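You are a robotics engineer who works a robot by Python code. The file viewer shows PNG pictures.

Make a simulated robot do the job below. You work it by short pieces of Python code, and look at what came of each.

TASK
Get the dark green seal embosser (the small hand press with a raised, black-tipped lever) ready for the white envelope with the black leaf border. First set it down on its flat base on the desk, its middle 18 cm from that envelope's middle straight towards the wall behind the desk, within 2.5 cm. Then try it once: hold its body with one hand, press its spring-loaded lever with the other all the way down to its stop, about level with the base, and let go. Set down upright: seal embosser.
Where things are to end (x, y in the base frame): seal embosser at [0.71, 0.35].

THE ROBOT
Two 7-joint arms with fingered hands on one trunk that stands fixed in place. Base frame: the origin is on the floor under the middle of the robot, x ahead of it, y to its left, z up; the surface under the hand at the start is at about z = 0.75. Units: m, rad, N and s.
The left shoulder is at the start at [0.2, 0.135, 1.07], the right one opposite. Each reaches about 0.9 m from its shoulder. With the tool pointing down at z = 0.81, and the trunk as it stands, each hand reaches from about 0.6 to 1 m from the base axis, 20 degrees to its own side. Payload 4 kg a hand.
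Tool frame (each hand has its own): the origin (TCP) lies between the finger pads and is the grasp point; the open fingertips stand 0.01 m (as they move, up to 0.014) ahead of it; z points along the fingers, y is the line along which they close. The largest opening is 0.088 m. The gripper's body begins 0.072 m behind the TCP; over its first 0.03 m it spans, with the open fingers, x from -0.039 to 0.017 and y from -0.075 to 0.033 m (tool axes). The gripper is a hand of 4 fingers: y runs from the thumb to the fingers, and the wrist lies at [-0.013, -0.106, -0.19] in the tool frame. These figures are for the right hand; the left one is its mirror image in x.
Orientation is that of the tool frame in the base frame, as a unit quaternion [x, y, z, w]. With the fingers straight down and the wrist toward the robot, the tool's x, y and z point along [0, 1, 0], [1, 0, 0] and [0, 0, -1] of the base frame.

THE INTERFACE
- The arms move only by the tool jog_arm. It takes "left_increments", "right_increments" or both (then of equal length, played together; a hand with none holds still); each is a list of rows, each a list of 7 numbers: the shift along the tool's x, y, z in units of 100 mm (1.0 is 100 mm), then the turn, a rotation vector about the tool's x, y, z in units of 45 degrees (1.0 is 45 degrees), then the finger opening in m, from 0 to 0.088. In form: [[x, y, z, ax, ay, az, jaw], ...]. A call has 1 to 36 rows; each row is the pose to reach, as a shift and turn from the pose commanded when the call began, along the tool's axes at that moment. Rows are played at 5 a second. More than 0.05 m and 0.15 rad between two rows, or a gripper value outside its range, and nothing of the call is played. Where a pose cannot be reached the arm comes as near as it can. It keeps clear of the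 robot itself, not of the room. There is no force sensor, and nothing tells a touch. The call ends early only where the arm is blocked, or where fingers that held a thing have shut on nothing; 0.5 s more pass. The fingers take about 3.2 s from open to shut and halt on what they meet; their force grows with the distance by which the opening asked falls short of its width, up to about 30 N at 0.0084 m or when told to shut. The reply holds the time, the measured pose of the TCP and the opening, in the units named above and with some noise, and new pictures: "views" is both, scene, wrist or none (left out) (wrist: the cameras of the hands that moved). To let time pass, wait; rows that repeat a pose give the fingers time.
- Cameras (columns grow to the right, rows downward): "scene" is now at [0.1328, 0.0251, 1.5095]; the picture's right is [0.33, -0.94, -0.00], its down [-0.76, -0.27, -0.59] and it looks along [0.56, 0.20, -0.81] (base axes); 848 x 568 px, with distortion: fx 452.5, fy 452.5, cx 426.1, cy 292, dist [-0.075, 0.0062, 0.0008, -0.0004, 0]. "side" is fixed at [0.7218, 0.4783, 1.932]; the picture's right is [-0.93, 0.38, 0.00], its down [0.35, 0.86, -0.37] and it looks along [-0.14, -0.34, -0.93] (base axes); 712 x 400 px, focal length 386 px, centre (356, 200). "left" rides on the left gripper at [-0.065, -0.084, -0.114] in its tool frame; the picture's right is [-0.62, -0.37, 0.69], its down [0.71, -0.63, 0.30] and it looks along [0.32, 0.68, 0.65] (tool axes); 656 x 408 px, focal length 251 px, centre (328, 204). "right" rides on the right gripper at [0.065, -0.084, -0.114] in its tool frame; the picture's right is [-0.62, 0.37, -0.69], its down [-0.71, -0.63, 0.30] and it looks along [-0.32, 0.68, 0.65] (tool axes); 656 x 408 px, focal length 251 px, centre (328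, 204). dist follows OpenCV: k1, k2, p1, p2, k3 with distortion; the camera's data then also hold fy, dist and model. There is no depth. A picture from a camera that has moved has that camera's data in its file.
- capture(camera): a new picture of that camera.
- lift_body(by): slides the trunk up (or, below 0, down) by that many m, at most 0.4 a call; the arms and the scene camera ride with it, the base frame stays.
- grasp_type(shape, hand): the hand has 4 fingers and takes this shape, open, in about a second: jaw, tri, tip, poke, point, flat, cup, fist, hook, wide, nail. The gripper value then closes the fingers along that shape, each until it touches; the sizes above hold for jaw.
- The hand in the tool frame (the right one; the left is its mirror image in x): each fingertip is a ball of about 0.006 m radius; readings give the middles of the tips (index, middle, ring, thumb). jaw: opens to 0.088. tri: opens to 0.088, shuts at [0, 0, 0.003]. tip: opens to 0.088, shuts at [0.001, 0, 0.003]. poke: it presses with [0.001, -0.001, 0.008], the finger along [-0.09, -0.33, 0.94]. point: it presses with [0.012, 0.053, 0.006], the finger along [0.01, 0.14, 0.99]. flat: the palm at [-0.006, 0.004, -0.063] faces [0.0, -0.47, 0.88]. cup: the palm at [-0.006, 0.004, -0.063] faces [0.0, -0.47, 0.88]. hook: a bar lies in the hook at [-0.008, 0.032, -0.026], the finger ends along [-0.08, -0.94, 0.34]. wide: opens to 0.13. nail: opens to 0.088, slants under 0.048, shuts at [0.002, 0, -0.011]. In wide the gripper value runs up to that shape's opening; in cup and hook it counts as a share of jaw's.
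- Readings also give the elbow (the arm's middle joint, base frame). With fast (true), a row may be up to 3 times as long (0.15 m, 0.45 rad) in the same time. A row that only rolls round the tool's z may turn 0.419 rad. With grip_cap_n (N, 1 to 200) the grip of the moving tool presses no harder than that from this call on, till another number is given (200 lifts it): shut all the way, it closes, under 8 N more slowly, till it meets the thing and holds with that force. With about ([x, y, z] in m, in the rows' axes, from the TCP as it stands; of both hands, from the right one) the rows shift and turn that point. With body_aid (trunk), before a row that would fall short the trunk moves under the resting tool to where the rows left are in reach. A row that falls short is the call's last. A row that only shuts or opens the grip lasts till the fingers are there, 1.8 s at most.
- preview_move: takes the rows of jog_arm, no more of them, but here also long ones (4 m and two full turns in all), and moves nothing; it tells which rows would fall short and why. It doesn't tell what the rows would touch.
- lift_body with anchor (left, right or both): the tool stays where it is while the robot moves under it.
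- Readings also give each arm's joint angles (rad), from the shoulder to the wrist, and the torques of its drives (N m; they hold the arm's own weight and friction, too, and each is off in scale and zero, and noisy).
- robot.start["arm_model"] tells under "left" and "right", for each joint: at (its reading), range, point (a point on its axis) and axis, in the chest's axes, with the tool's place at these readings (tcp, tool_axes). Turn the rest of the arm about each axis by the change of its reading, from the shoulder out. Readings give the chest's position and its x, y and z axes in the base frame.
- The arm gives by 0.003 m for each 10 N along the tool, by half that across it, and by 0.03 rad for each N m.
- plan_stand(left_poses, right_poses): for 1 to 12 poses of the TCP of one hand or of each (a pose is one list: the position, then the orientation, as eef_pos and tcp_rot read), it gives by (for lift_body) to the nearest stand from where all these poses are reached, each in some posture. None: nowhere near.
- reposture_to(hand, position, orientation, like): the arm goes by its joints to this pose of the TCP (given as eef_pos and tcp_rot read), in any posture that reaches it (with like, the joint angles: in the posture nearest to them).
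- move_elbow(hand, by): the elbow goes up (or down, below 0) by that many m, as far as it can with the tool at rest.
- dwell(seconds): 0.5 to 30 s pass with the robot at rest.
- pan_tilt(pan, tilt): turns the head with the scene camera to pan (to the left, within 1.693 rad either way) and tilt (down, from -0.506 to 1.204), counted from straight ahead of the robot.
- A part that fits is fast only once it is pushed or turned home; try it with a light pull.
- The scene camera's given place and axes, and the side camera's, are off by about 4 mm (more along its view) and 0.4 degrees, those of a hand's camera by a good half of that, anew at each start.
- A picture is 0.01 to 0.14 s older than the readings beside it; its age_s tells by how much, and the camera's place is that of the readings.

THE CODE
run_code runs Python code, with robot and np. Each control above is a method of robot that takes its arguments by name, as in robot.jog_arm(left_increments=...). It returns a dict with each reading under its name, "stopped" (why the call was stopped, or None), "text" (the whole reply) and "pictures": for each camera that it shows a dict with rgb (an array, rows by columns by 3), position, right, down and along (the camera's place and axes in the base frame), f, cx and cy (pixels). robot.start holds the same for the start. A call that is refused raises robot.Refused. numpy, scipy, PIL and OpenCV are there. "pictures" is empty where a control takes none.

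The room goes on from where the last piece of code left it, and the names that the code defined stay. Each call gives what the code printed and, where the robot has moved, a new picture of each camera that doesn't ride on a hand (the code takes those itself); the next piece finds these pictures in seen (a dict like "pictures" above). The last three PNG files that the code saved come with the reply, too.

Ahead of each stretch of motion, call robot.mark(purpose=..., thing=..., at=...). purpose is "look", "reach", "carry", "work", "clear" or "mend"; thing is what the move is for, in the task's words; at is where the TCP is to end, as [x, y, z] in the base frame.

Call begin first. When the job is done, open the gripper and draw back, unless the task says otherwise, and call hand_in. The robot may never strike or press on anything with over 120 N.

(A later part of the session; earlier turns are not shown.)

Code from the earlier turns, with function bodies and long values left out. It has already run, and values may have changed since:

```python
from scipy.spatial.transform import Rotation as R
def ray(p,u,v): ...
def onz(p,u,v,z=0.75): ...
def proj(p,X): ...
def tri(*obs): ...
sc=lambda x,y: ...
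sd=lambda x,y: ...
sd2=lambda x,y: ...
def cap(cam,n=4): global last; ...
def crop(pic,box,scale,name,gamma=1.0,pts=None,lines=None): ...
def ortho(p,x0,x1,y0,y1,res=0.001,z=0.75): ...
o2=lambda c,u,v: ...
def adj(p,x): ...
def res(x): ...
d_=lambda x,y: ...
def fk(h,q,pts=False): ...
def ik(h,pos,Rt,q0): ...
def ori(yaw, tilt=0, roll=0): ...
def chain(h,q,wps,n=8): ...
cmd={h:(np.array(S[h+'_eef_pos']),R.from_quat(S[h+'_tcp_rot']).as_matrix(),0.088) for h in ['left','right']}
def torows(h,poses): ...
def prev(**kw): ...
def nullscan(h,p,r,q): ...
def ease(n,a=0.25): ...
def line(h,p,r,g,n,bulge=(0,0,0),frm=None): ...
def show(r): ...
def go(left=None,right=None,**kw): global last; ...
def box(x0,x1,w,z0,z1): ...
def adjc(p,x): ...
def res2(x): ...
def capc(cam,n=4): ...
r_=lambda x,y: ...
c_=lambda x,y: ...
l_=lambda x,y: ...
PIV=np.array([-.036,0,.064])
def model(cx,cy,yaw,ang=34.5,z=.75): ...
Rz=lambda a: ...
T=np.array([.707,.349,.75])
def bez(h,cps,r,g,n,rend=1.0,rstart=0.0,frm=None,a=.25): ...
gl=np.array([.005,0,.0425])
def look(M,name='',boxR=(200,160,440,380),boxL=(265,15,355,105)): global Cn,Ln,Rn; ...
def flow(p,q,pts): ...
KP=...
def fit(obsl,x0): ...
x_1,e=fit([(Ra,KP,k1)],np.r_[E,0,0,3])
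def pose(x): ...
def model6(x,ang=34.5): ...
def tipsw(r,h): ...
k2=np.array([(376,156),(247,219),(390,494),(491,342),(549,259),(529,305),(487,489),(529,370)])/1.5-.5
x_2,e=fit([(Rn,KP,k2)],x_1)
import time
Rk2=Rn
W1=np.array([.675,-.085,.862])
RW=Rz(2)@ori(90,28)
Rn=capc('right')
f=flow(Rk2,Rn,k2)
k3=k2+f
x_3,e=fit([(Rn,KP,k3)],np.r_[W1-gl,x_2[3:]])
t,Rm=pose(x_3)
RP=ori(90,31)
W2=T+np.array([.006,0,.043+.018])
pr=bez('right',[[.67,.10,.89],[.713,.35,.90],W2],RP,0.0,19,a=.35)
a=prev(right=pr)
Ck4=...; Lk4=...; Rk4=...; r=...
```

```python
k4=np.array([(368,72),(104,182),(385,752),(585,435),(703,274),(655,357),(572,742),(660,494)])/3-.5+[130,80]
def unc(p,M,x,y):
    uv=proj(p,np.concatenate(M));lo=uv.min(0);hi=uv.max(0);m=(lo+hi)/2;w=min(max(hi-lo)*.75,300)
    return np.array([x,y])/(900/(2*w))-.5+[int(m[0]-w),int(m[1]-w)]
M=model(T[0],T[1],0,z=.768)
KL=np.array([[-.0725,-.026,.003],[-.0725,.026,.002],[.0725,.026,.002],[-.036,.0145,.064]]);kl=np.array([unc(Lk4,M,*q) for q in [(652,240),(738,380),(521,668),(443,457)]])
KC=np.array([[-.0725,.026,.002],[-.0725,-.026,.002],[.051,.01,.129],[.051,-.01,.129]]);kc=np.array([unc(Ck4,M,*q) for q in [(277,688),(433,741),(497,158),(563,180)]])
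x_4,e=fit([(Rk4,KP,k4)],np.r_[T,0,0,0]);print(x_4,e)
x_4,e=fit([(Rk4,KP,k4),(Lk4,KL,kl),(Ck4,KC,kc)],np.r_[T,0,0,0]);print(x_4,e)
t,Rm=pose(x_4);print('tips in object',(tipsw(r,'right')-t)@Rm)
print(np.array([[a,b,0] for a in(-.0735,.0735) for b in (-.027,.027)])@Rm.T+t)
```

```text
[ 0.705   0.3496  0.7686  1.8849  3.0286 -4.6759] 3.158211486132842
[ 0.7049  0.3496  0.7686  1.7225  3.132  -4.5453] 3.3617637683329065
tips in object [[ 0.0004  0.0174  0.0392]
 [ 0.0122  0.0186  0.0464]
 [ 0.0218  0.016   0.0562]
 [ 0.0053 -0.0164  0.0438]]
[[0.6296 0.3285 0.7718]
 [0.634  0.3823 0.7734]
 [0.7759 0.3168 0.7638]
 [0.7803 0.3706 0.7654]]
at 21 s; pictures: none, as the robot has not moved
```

```python
dR=R.from_euler('xyz',[1.2,3.8,-3.0],degrees=True).as_matrix().T
p0,r0,_=cmd['right']
Pp=np.array([.7065,.3495,.7502])+dR@(p0-t);RPp=dR@r0;print(Pp)
r=go(right=line('right',Pp,RPp,0.0,6))
M=model(.7065,.3495,-1.5);look(M)
```

```text
[0.7117 0.3503 0.793 ]
t 23.0 stopped None
left [0.5884, 0.5002, 0.9396] err [-0.0016  0.0002 -0.0004] [-0.0072  0.0038  0.0028] grip 0.0641 
   q [1.218, 0.836, 0.248, 1.538, 0.813, 1.22, -3.009] tau [0.09, -17.52, 1.66, -4.48, 0.46, 0.48, -0.03] 
   tips [[-0.0045, 0.0373, 0.0041], [0.0093, 0.0376, 0.0041], [0.0232, 0.038, -0.0002], [-0.0003, -0.0381, 0.0022]] elbow [0.3112, 0.4059, 1.2872]
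right [0.7107, 0.3506, 0.7944] err [-0.001   0.0003  0.0014] [ 0.0034 -0.0049  0.002 ] grip 0.0167 
   q [-0.283, 1.302, 0.799, 1.381, 0.862, -0.325, -2.534] tau [-1.3, -23.93, 6.87, -3.99, -0.41, 0.31, 0.05] 
   tips [[0.0045, 0.0159, 0.0025], [-0.0085, 0.0148, 0.003], [-0.0225, 0.0122, 0.0002], [0.0018, -0.0189, 0.0021]] elbow [0.5303, -0.0112, 1.1427]
chest [0.2017, 0.0003, 1.0697]
at 23 s; pictures: scene, side, a.png, b.png, c.png
```

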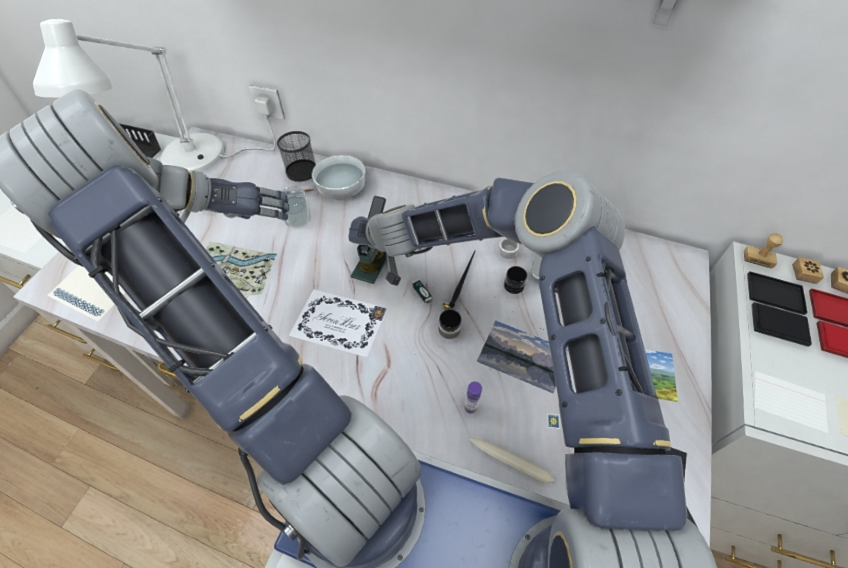

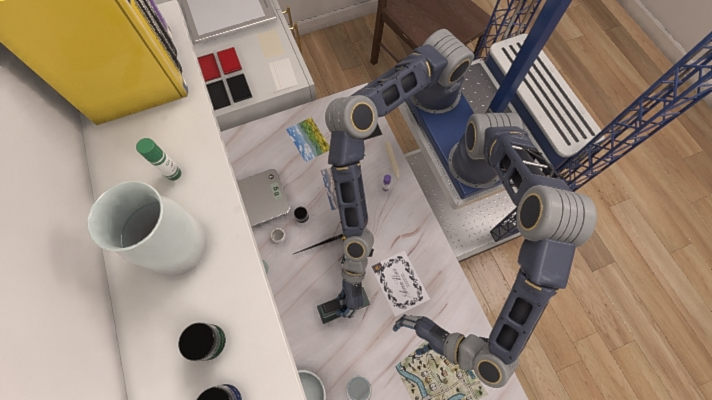

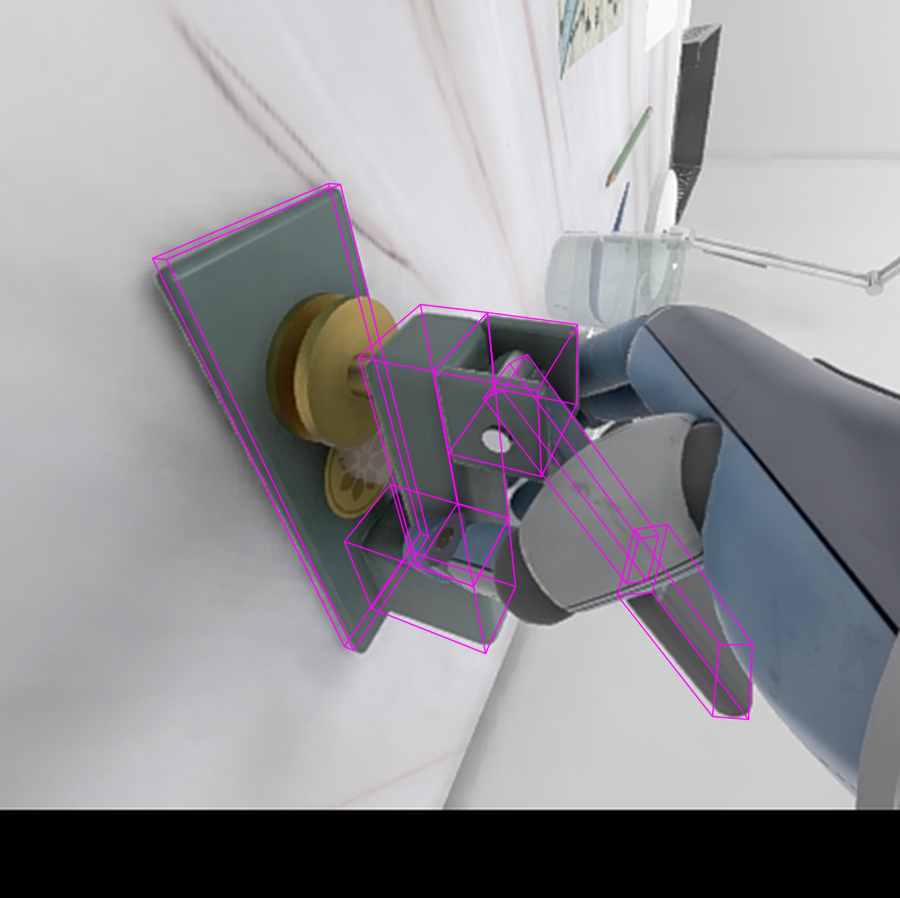

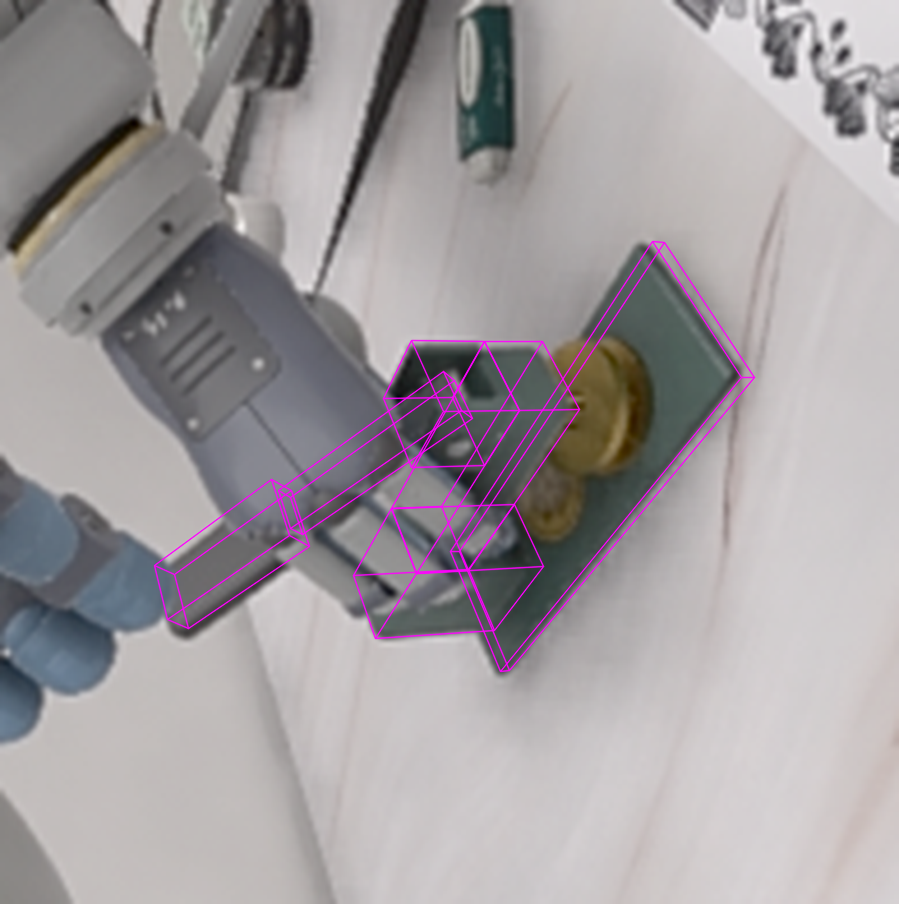

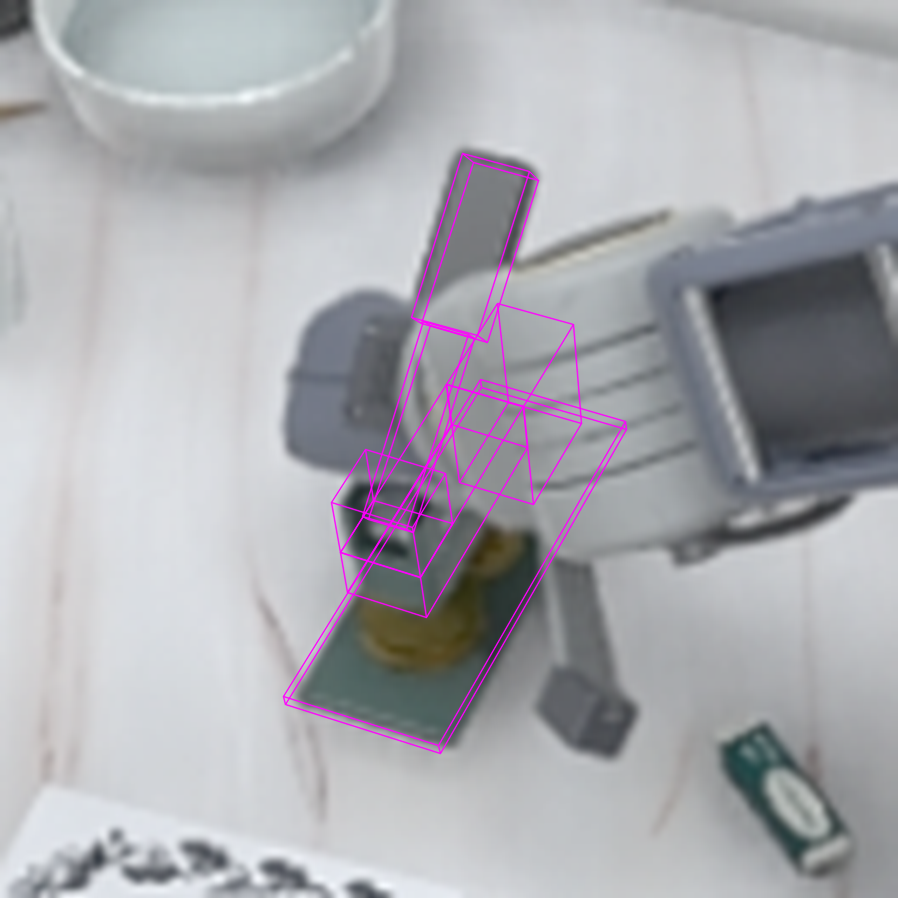

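```python
O=np.array([.707,.3488,.7503])
RPR=ori(75,5,12);H=O+[.025,0,.158]
pr=bez('right',[Pp+[-.015,0,.05],H],RPR,.056,10,rstart=.2,frm=(Pp,RPp,.052),a=.35)
a=prev(right=[(Pp,RPp,.052)]+pr+[(O+[.056,0,.07],RPR,.056)])
print(max(np.linalg.norm(R.from_matrix(pr[i][1].T@pr[i+1][1]).as_rotvec()) for i in range(len(pr)-1)))
if 'every row is in reach' in a['text']:
    robot.mark(purpose='clear',thing='seal embosser',at=H.tolist())
    r=go(right=[(Pp,RPp,.052)]+pr)
    M=model(O[0],O[1],0);look(M)
```

```text
every row is in reach
right fingertips at the last pose, as now bent (base frame): [[0.761, 0.366, 0.822], [0.774, 0.362, 0.822], [0.787, 0.355, 0.825], [0.757, 0.332, 0.815]]
0.12811319886690684
t 26.6 stopped None
left [0.5885, 0.5002, 0.9396] err [-0.0015  0.0002 -0.0004] [-0.0072  0.0038  0.0028] grip 0.0641 
   q [1.218, 0.836, 0.248, 1.538, 0.813, 1.22, -3.007] tau [0.13, -17.62, 1.73, -4.58, 0.49, 0.48, -0.01] 
   tips [[-0.0045, 0.0373, 0.0041], [0.0093, 0.0376, 0.0041], [0.0232, 0.038, -0.0002], [-0.0003, -0.0381, 0.0022]] elbow [0.3093, 0.403, 1.2843]
right [0.7319, 0.3489, 0.9095] err [-0.0001  0.0001  0.0012] [ 0.0036 -0.0015 -0.0018] grip 0.055 
   q [-0.597, 1.009, 0.002, 1.192, 1.236, 0.543, -1.714] tau [0.15, -22.96, 0.51, -5.59, 0.39, 0.02, 0.02] 
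   tips [[0.0055, 0.0338, 0.003], [-0.0087, 0.0333, 0.0033], [-0.0235, 0.0343, -0.0006], [-0.0003, -0.0348, 0.0023]] elbow [0.4711, 0.0444, 1.2309]
chest [0.2013, -0.0001, 1.069]
at 27 s; pictures: scene, side, a.png, b.png, c.png
```

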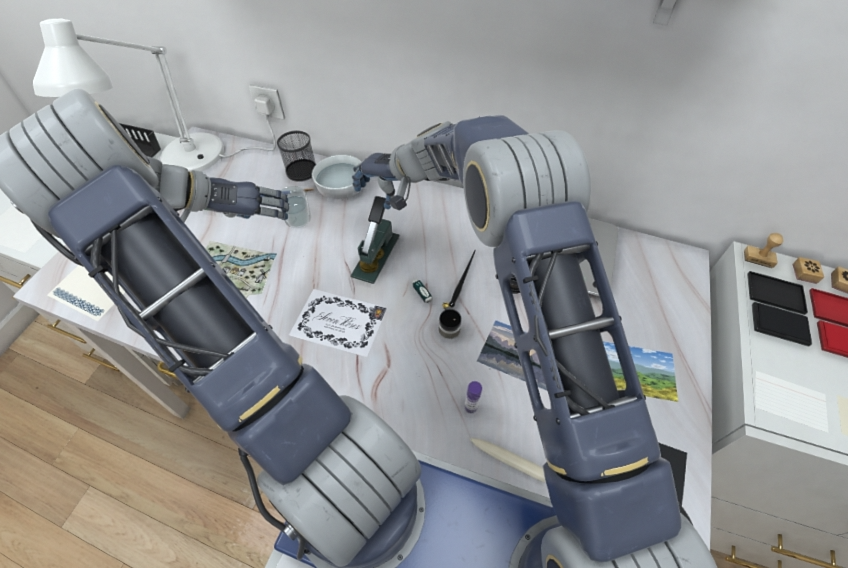

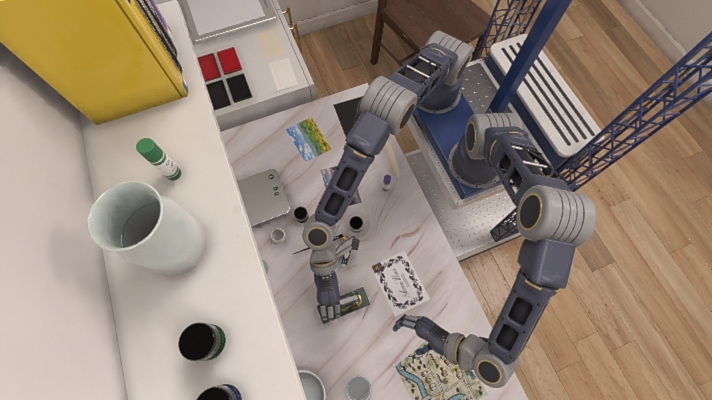

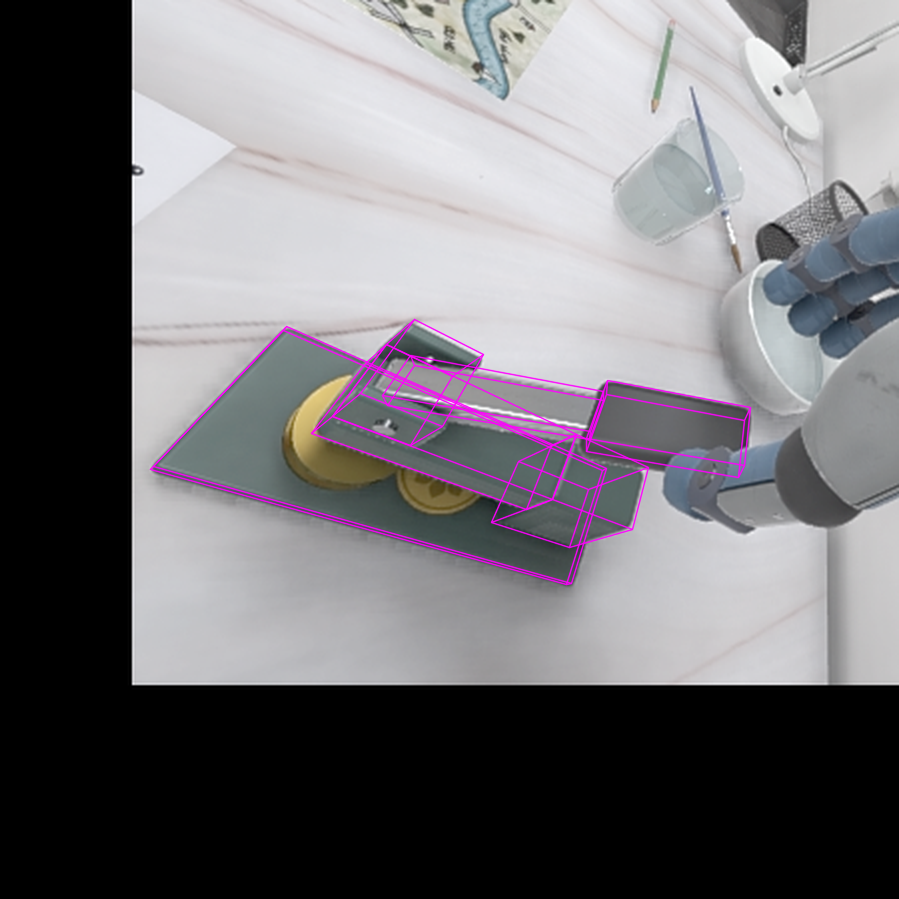

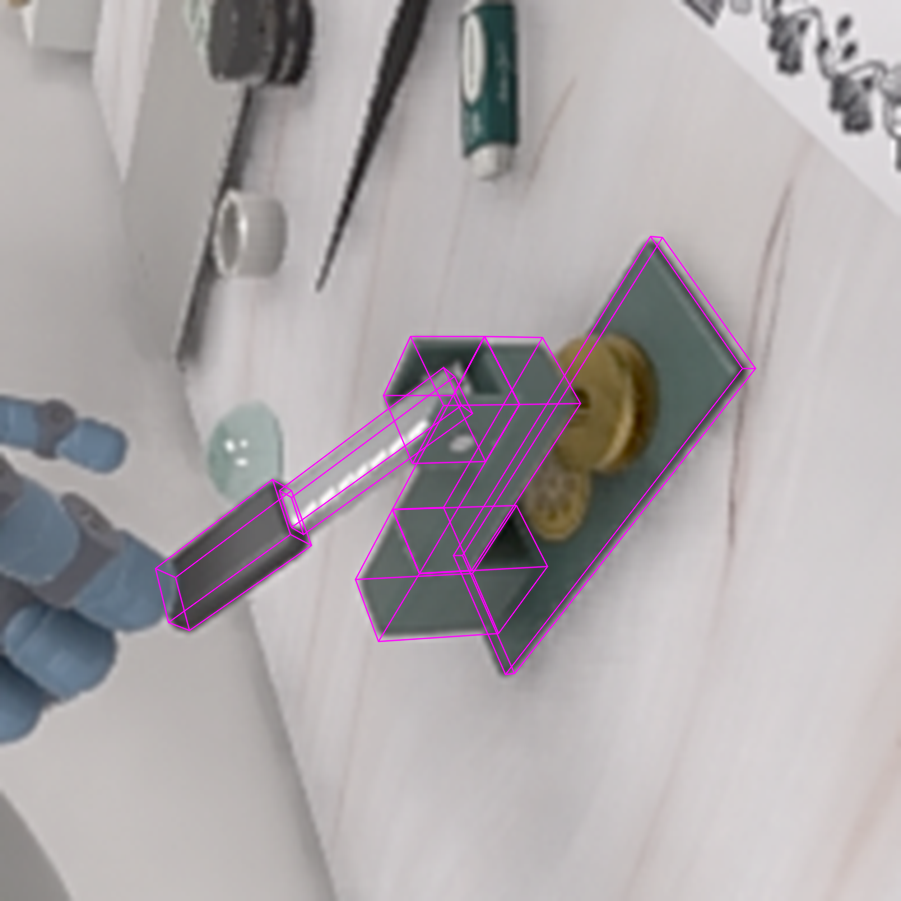

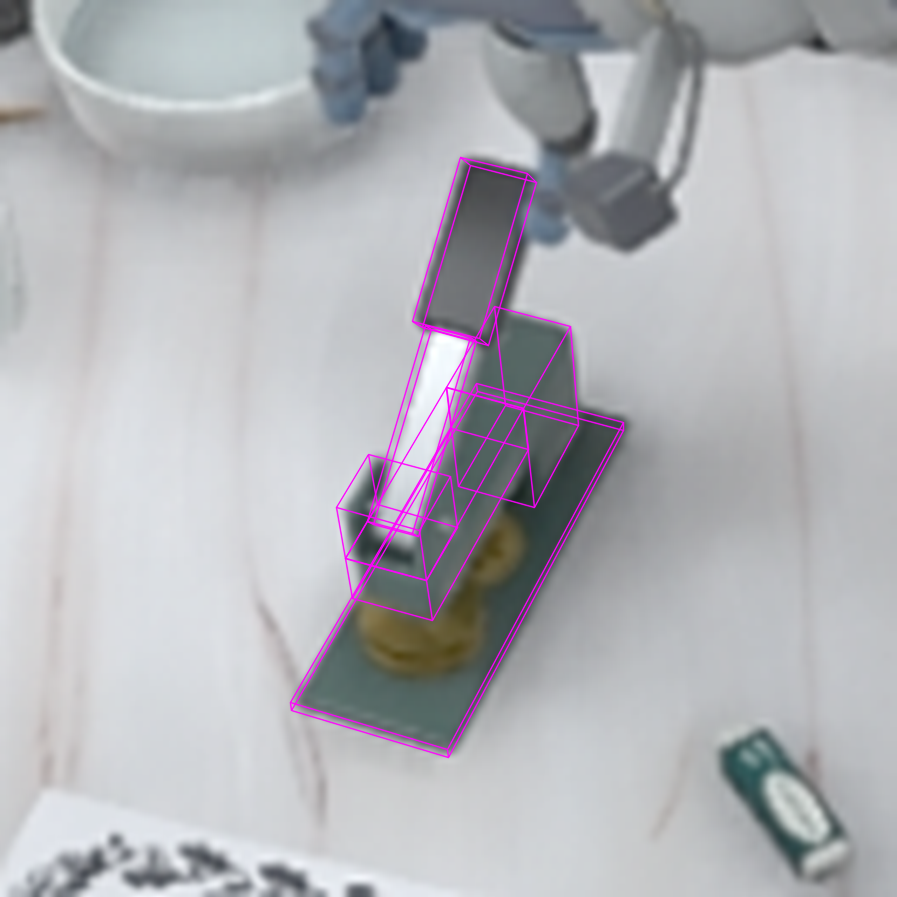

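```python
O=np.array([.707,.3484,.7503])
RL=ori(-90,53);GL=O+[-.042,0,.0432];z=RL[:,2]
tl=np.array([[-.005,.019,.004],[.009,.019,.004],[.023,.019,0],[0,-.019,.003]]);print(tl@RL.T+GL-O)
pl=bez('left',[GL-.12*z,GL-.08*z,GL],RL,.052,15,rend=.6,a=.35)
print(np.array([RL.T@(p-GL) for p,_,_ in pl]))
a=prev(left=pl)
if 'every row is in reach' in a['text']:
    robot.mark(purpose='reach',thing='seal embosser body',at=GL.tolist())
    r=go(left=pl)
    r=robot.grasp_type(shape='poke',hand='right');show(r)
    M=model(O[0],O[1],0);look(M)
```

```text
[[-0.0418 -0.019   0.0368]
 [-0.0334 -0.019   0.048 ]
 [-0.0282 -0.019   0.0616]
 [-0.0396  0.019   0.0414]]
[[ 0.0708 -0.1493 -0.1476]
 [ 0.0676 -0.1426 -0.1464]
 [ 0.0623 -0.1314 -0.1441]
 [ 0.0549 -0.1158 -0.1406]
 [ 0.0455 -0.0959 -0.1354]
 [ 0.0347 -0.0732 -0.128 ]
 [ 0.0242 -0.051  -0.1183]
 [ 0.0144 -0.0304 -0.105 ]
 [ 0.0065 -0.0138 -0.0862]
 [ 0.002  -0.0042 -0.0624]
 [ 0.0004 -0.0009 -0.0401]
 [ 0.0001 -0.0001 -0.0226]
 [ 0.     -0.     -0.01  ]
 [ 0.     -0.     -0.0025]
 [ 0.      0.      0.    ]]
every row is in reach
left fingertips at the last pose, as now bent (base frame): [[0.664, 0.311, 0.788], [0.672, 0.311, 0.8], [0.678, 0.31, 0.813], [0.666, 0.386, 0.793]]
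t 29.9 stopped None
left [0.6635, 0.3491, 0.7954] err [-0.0015  0.0007  0.0019] [-0.0018  0.0049 -0.0009] grip 0.053 
   q [1.574, 1.555, 1.119, 1.826, -0.351, 0.438, -2.693] tau [0.09, -15.74, 7.4, 0.55, 0.42, -0.04, 0.0] 
   tips [[-0.0052, 0.0317, 0.0025], [0.0083, 0.0316, 0.0033], [0.0231, 0.0327, 0.0002], [-0.0005, -0.0313, 0.0021]] elbow [0.229, 0.4968, 1.0615]
right [0.7319, 0.349, 0.9095] err [-0.0001  0.0002  0.0012] [ 0.0035 -0.0018  0.0001] grip 0.055 
   q [-0.595, 1.011, 0.005, 1.192, 1.239, 0.539, -1.719] tau [-0.3, -21.94, 0.2, -6.13, 0.35, 0.15, 0.05] 
   tips [[0.0055, 0.0338, 0.003], [-0.0087, 0.0333, 0.0033], [-0.0235, 0.0343, -0.0006], [-0.0003, -0.0348, 0.0023]] elbow [0.4686, 0.0462, 1.2333]
chest [0.2022, 0.0009, 1.0698]
t 31.5 stopped None
left [0.6634, 0.349, 0.7955] err [-0.0016  0.0006  0.002 ] [-0.0018  0.0004 -0.0009] grip 0.053 
   q [1.576, 1.553, 1.117, 1.827, -0.349, 0.436, -2.693] tau [0.26, -15.54, 7.34, 0.48, 0.37, 0.02, -0.03] 
   tips [[-0.0052, 0.0317, 0.0025], [0.0083, 0.0316, 0.0033], [0.0231, 0.0327, 0.0002], [-0.0005, -0.0313, 0.0021]] elbow [0.229, 0.4968, 1.0615]
right [0.7319, 0.349, 0.9094] err [-0.0001  0.0002  0.0011] [ 0.0036 -0.0015 -0.0018] grip 0.0 
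   q [-0.595, 1.011, 0.005, 1.192, 1.239, 0.539, -1.721] tau [-0.28, -22.68, 0.21, -5.9, 0.31, 0.12, 0.04] 
   tips [[0.0018, 0.0032, 0.0043], [-0.0076, -0.0023, -0.0376], [-0.0205, -0.0047, -0.0432], [0.0107, 0.0014, -0.03]] elbow [0.4686, 0.0462, 1.2333]
chest [0.2022, 0.0009, 1.0698]
at 32 s; pictures: scene, side, a.png, b.png, c.png
```

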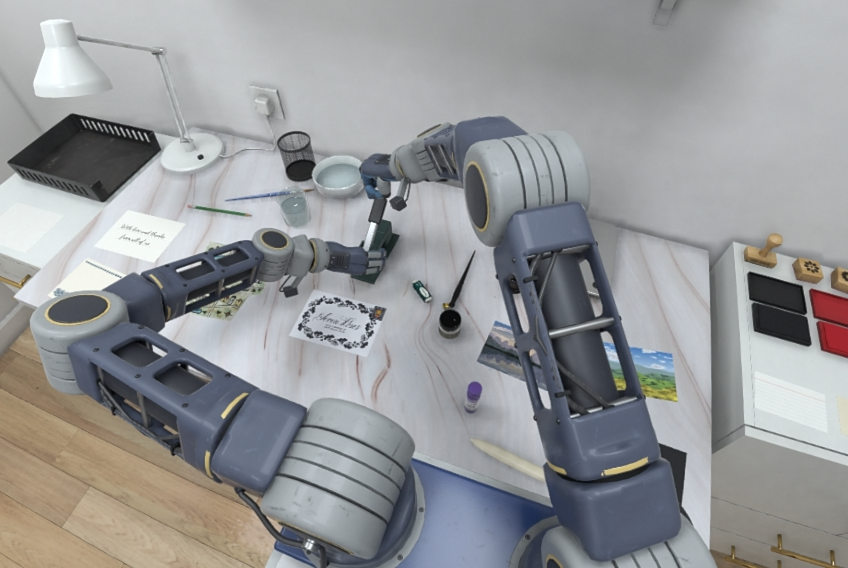

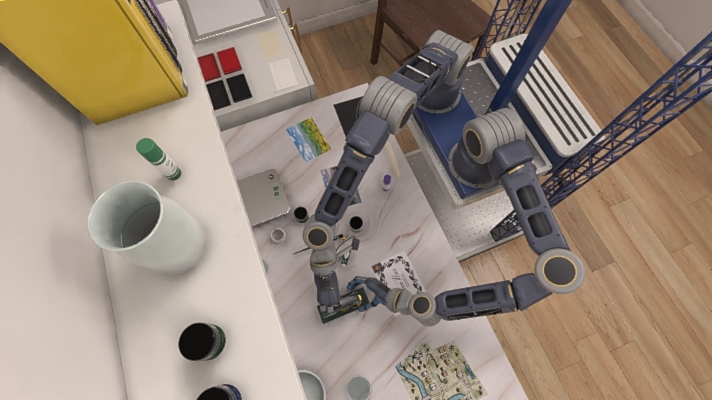

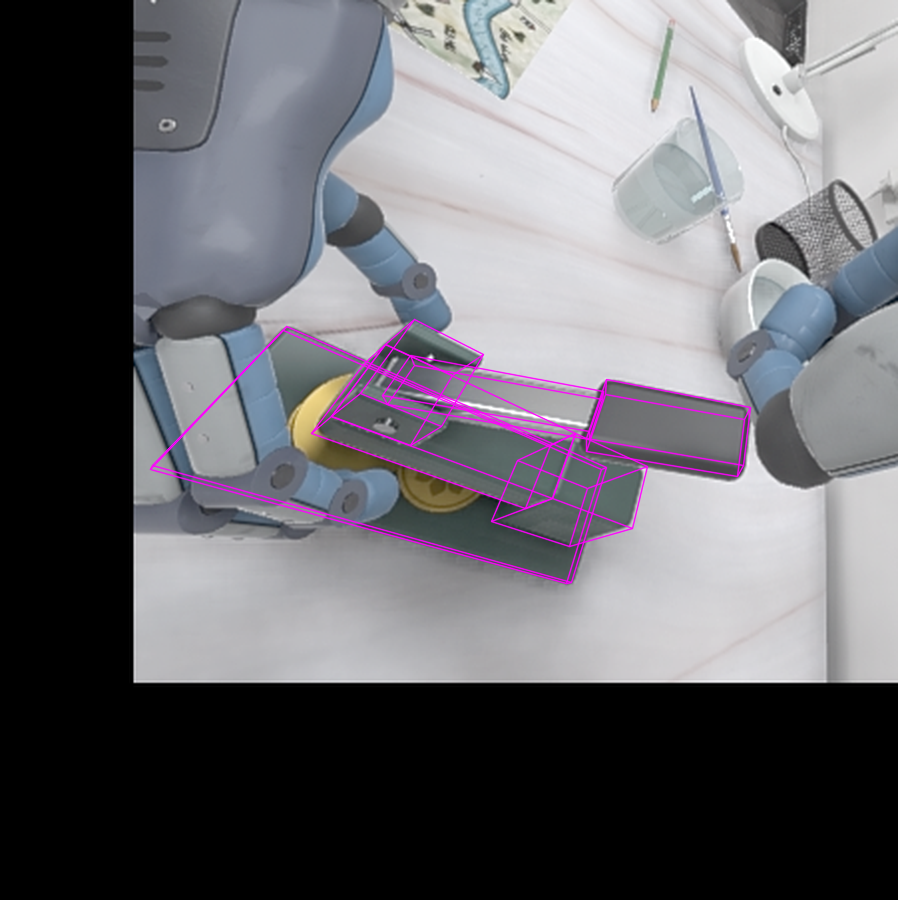

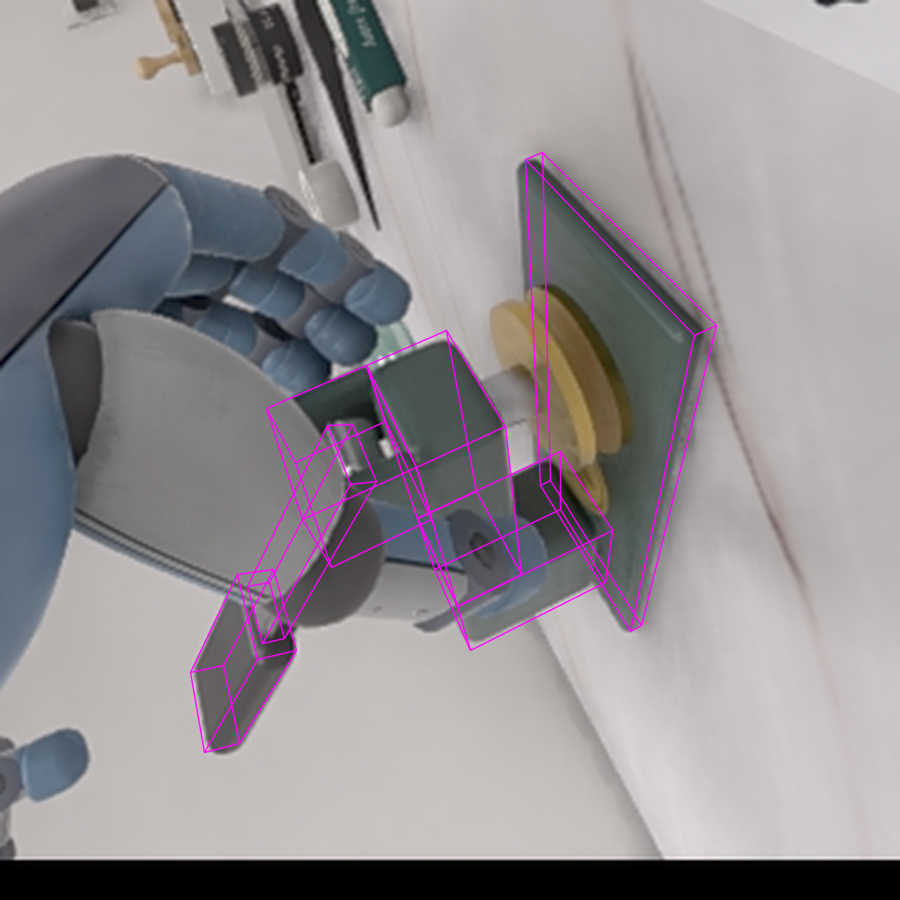

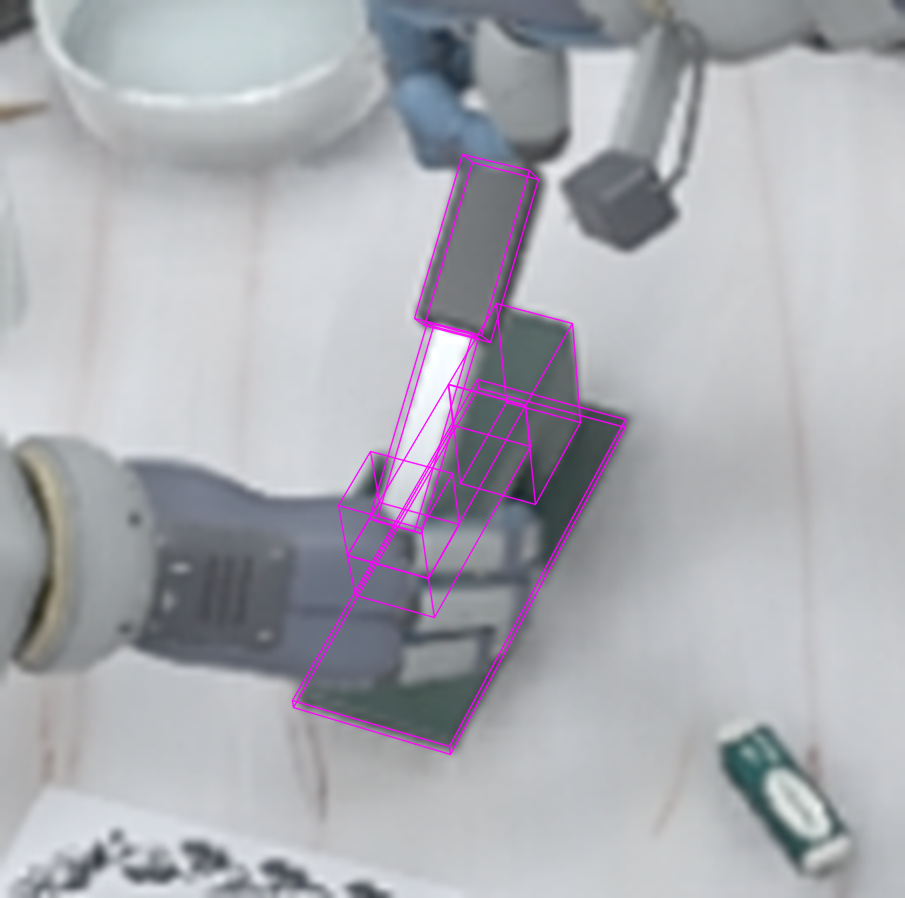

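```python
print(tipsw(r,'left')-O, tipsw(r,'right')-O)
GL2=GL+[.002,-.0003,-.001]
r=go(left=[(GL2,RL,.046),(GL2,RL,0.0)],grip_cap_n=15)
print(tipsw(r,'left')-O)
look(M)
```

```text
[[-0.0448 -0.0311  0.0396]
 [-0.036  -0.031   0.0499]
 [-0.0296 -0.0321  0.0636]
 [-0.0422  0.0319  0.0435]] [[ 0.0243  0.005   0.1556]
 [ 0.0284 -0.0115  0.1954]
 [ 0.0398 -0.0182  0.2007]
 [ 0.0123 -0.0017  0.1883]]
t 33.6 stopped None
left [0.6643, 0.3489, 0.7939] err [-0.0027  0.0008  0.0014] [-0.0009  0.0022 -0.0027] grip 0.0221 
   q [1.569, 1.557, 1.117, 1.82, -0.351, 0.438, -2.693] tau [1.69, -16.71, 7.21, -0.52, 0.26, -0.37, 0.01] 
   tips [[-0.0052, 0.0169, 0.0036], [0.0103, 0.0178, 0.0029], [0.023, 0.0179, -0.0005], [0.0004, -0.0176, 0.002]] elbow [0.2345, 0.4948, 1.0593]
right [0.7319, 0.3489, 0.9095] err [-0.0001  0.0001  0.0012] [ 0.0036 -0.0015 -0.0018] grip 0.0 
   q [-0.595, 1.011, 0.005, 1.192, 1.239, 0.539, -1.719] tau [-0.21, -22.64, 0.15, -5.83, 0.36, 0.13, 0.05] 
   tips [[0.0009, -0.0004, 0.0021], [-0.008, -0.0028, -0.0406], [-0.0209, -0.006, -0.046], [0.0054, -0.0032, -0.0336]] elbow [0.4686, 0.0462, 1.2333]
chest [0.2022, 0.0009, 1.0698]
[[-0.043  -0.0164  0.0373]
 [-0.0342 -0.0173  0.0501]
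 [-0.0293 -0.0174  0.0623]
 [-0.0408  0.0181  0.0427]]
at 34 s; pictures: scene, side, a.png, b.png, c.png
```

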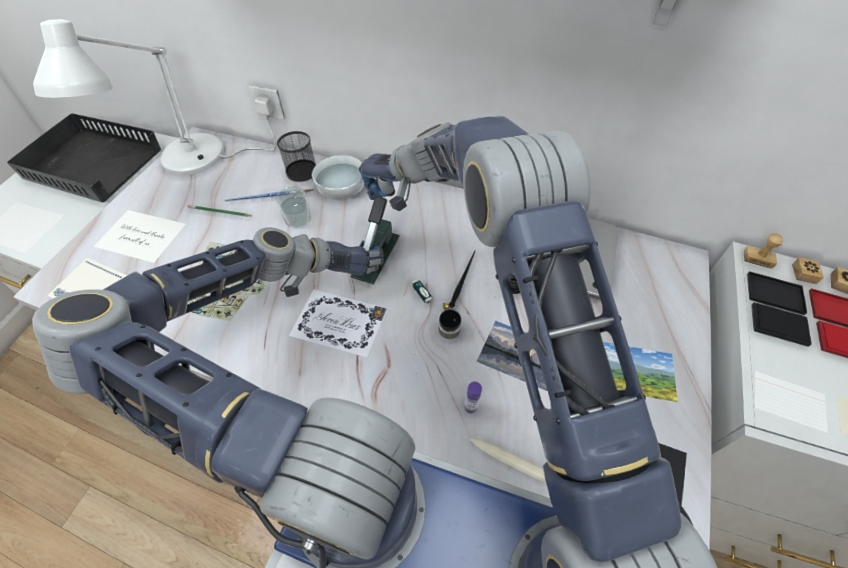

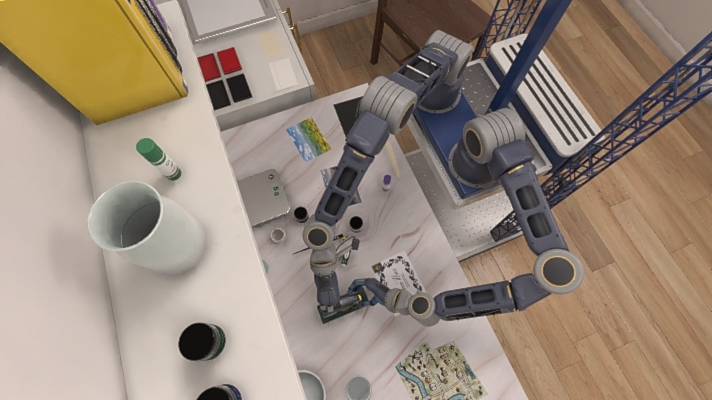

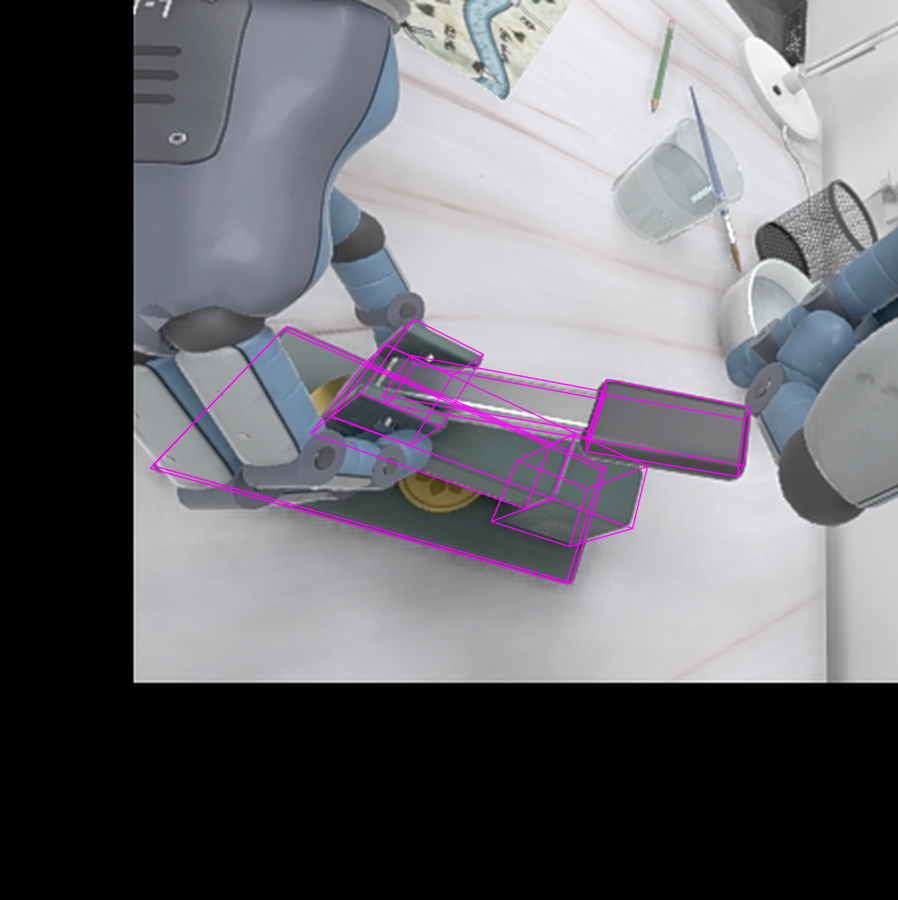

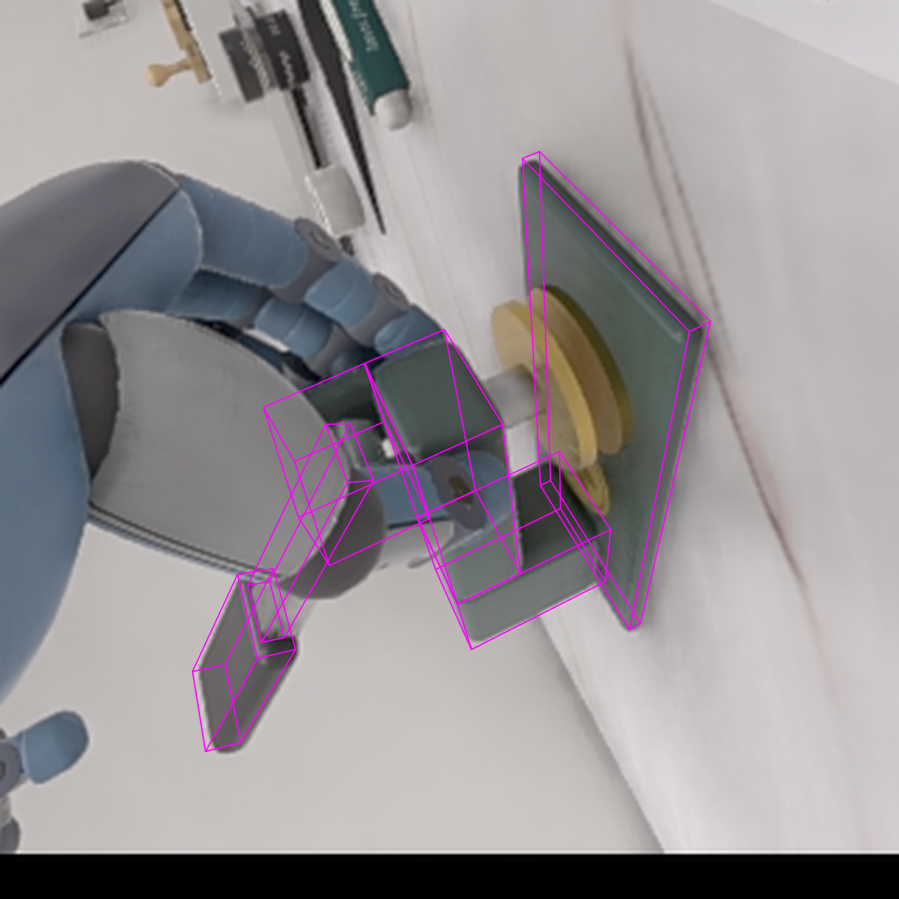

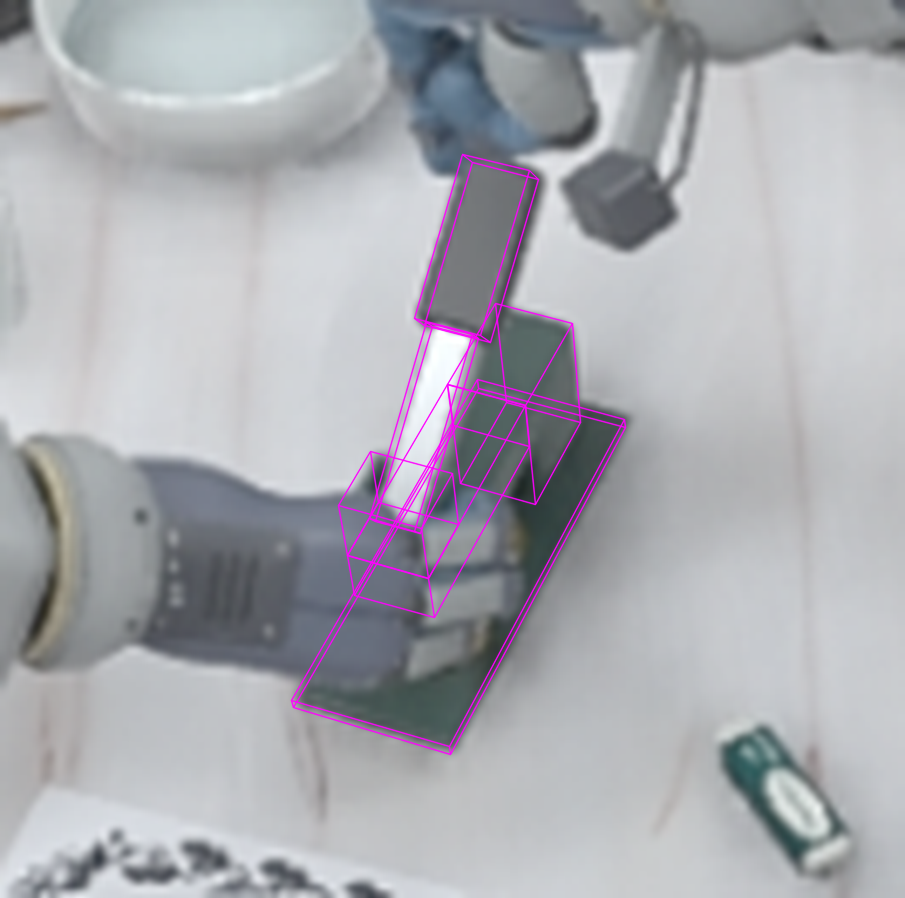

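```python
cmd['right']=(cmd['right'][0],cmd['right'][1],0.0)
ball=np.array([.001,-.0004,.002])
def arc(a,rad=.090):
    a=np.radians(a);c=O+PIV+rad*np.array([np.cos(a),0,np.sin(a)])+.011*np.array([-np.sin(a),0,np.cos(a)])
    return c-RPR@ball
print(arc(34.5)-O,arc(42)-O,H-O)
angs=[43,39.5,36,32.5,28.5,24,19.5,15,10.5,6.5,3,.5,-.5]
pr=[((H*.6+arc(43)*.4),RPR,0.)]+[(arc(a),RPR,0.) for a in angs]
a=prev(right=pr)
tau0=np.array(r['right_joint torques']);Lup,Rup=Ln,Rn
if 'every row is in reach' in a['text']:
    robot.mark(purpose='work',thing='seal embosser lever',at=arc(-.5).tolist())
    r=go(right=pr);print(tipsw(r,'right')-O,np.array(r['right_joint torques'])-tau0)
    M0=model(O[0],O[1],0,ang=0);look(M0)
```

```text
[ 0.0328 -0.0003  0.1261] [ 0.0244 -0.0003  0.1345] [0.025  0.0004 0.158 ]
every row is in reach
right fingertips at the last pose, as now bent (base frame): [[0.759, 0.348, 0.826], [0.765, 0.335, 0.866], [0.776, 0.328, 0.872], [0.753, 0.34, 0.86]]
t 36.9 stopped None
left [0.6647, 0.3489, 0.7938] err [-0.0023  0.0008  0.0013] [-0.0036  0.0031 -0.0018] grip 0.0216 
   q [1.567, 1.559, 1.117, 1.817, -0.351, 0.438, -2.693] tau [0.7, -15.63, 6.44, 0.21, 0.25, 0.11, 0.07] 
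   tips [[-0.005, 0.0173, 0.0029], [0.0099, 0.017, 0.0027], [0.023, 0.0179, -0.0005], [0.0004, -0.0176, 0.002]] elbow [0.2353, 0.4952, 1.0594]
right [0.7604, 0.3501, 0.8367] err [-0.0016  0.002   0.0101] [0.0119 0.0012 0.0008] grip 0.0 
   q [-0.553, 1.222, 0.037, 0.993, 1.23, 0.55, -1.754] tau [2.87, -11.95, -2.93, -1.19, -1.03, -1.72, -0.34] 
   tips [[0.0009, -0.0004, 0.0021], [-0.008, -0.0028, -0.0406], [-0.0209, -0.006, -0.046], [0.0048, -0.0017, -0.0347]] elbow [0.4977, 0.0543, 1.1585]
chest [0.2002, 0.0001, 1.07]
[[ 0.0526  0.002   0.0842]
 [ 0.0571 -0.0119  0.1254]
 [ 0.0683 -0.0193  0.1303]
 [ 0.0454 -0.0063  0.1196]] [ 3.08 10.69 -3.08  4.64 -1.39 -1.85 -0.39]
at 37 s; pictures: scene, side, a.png, b.png, c.png
```

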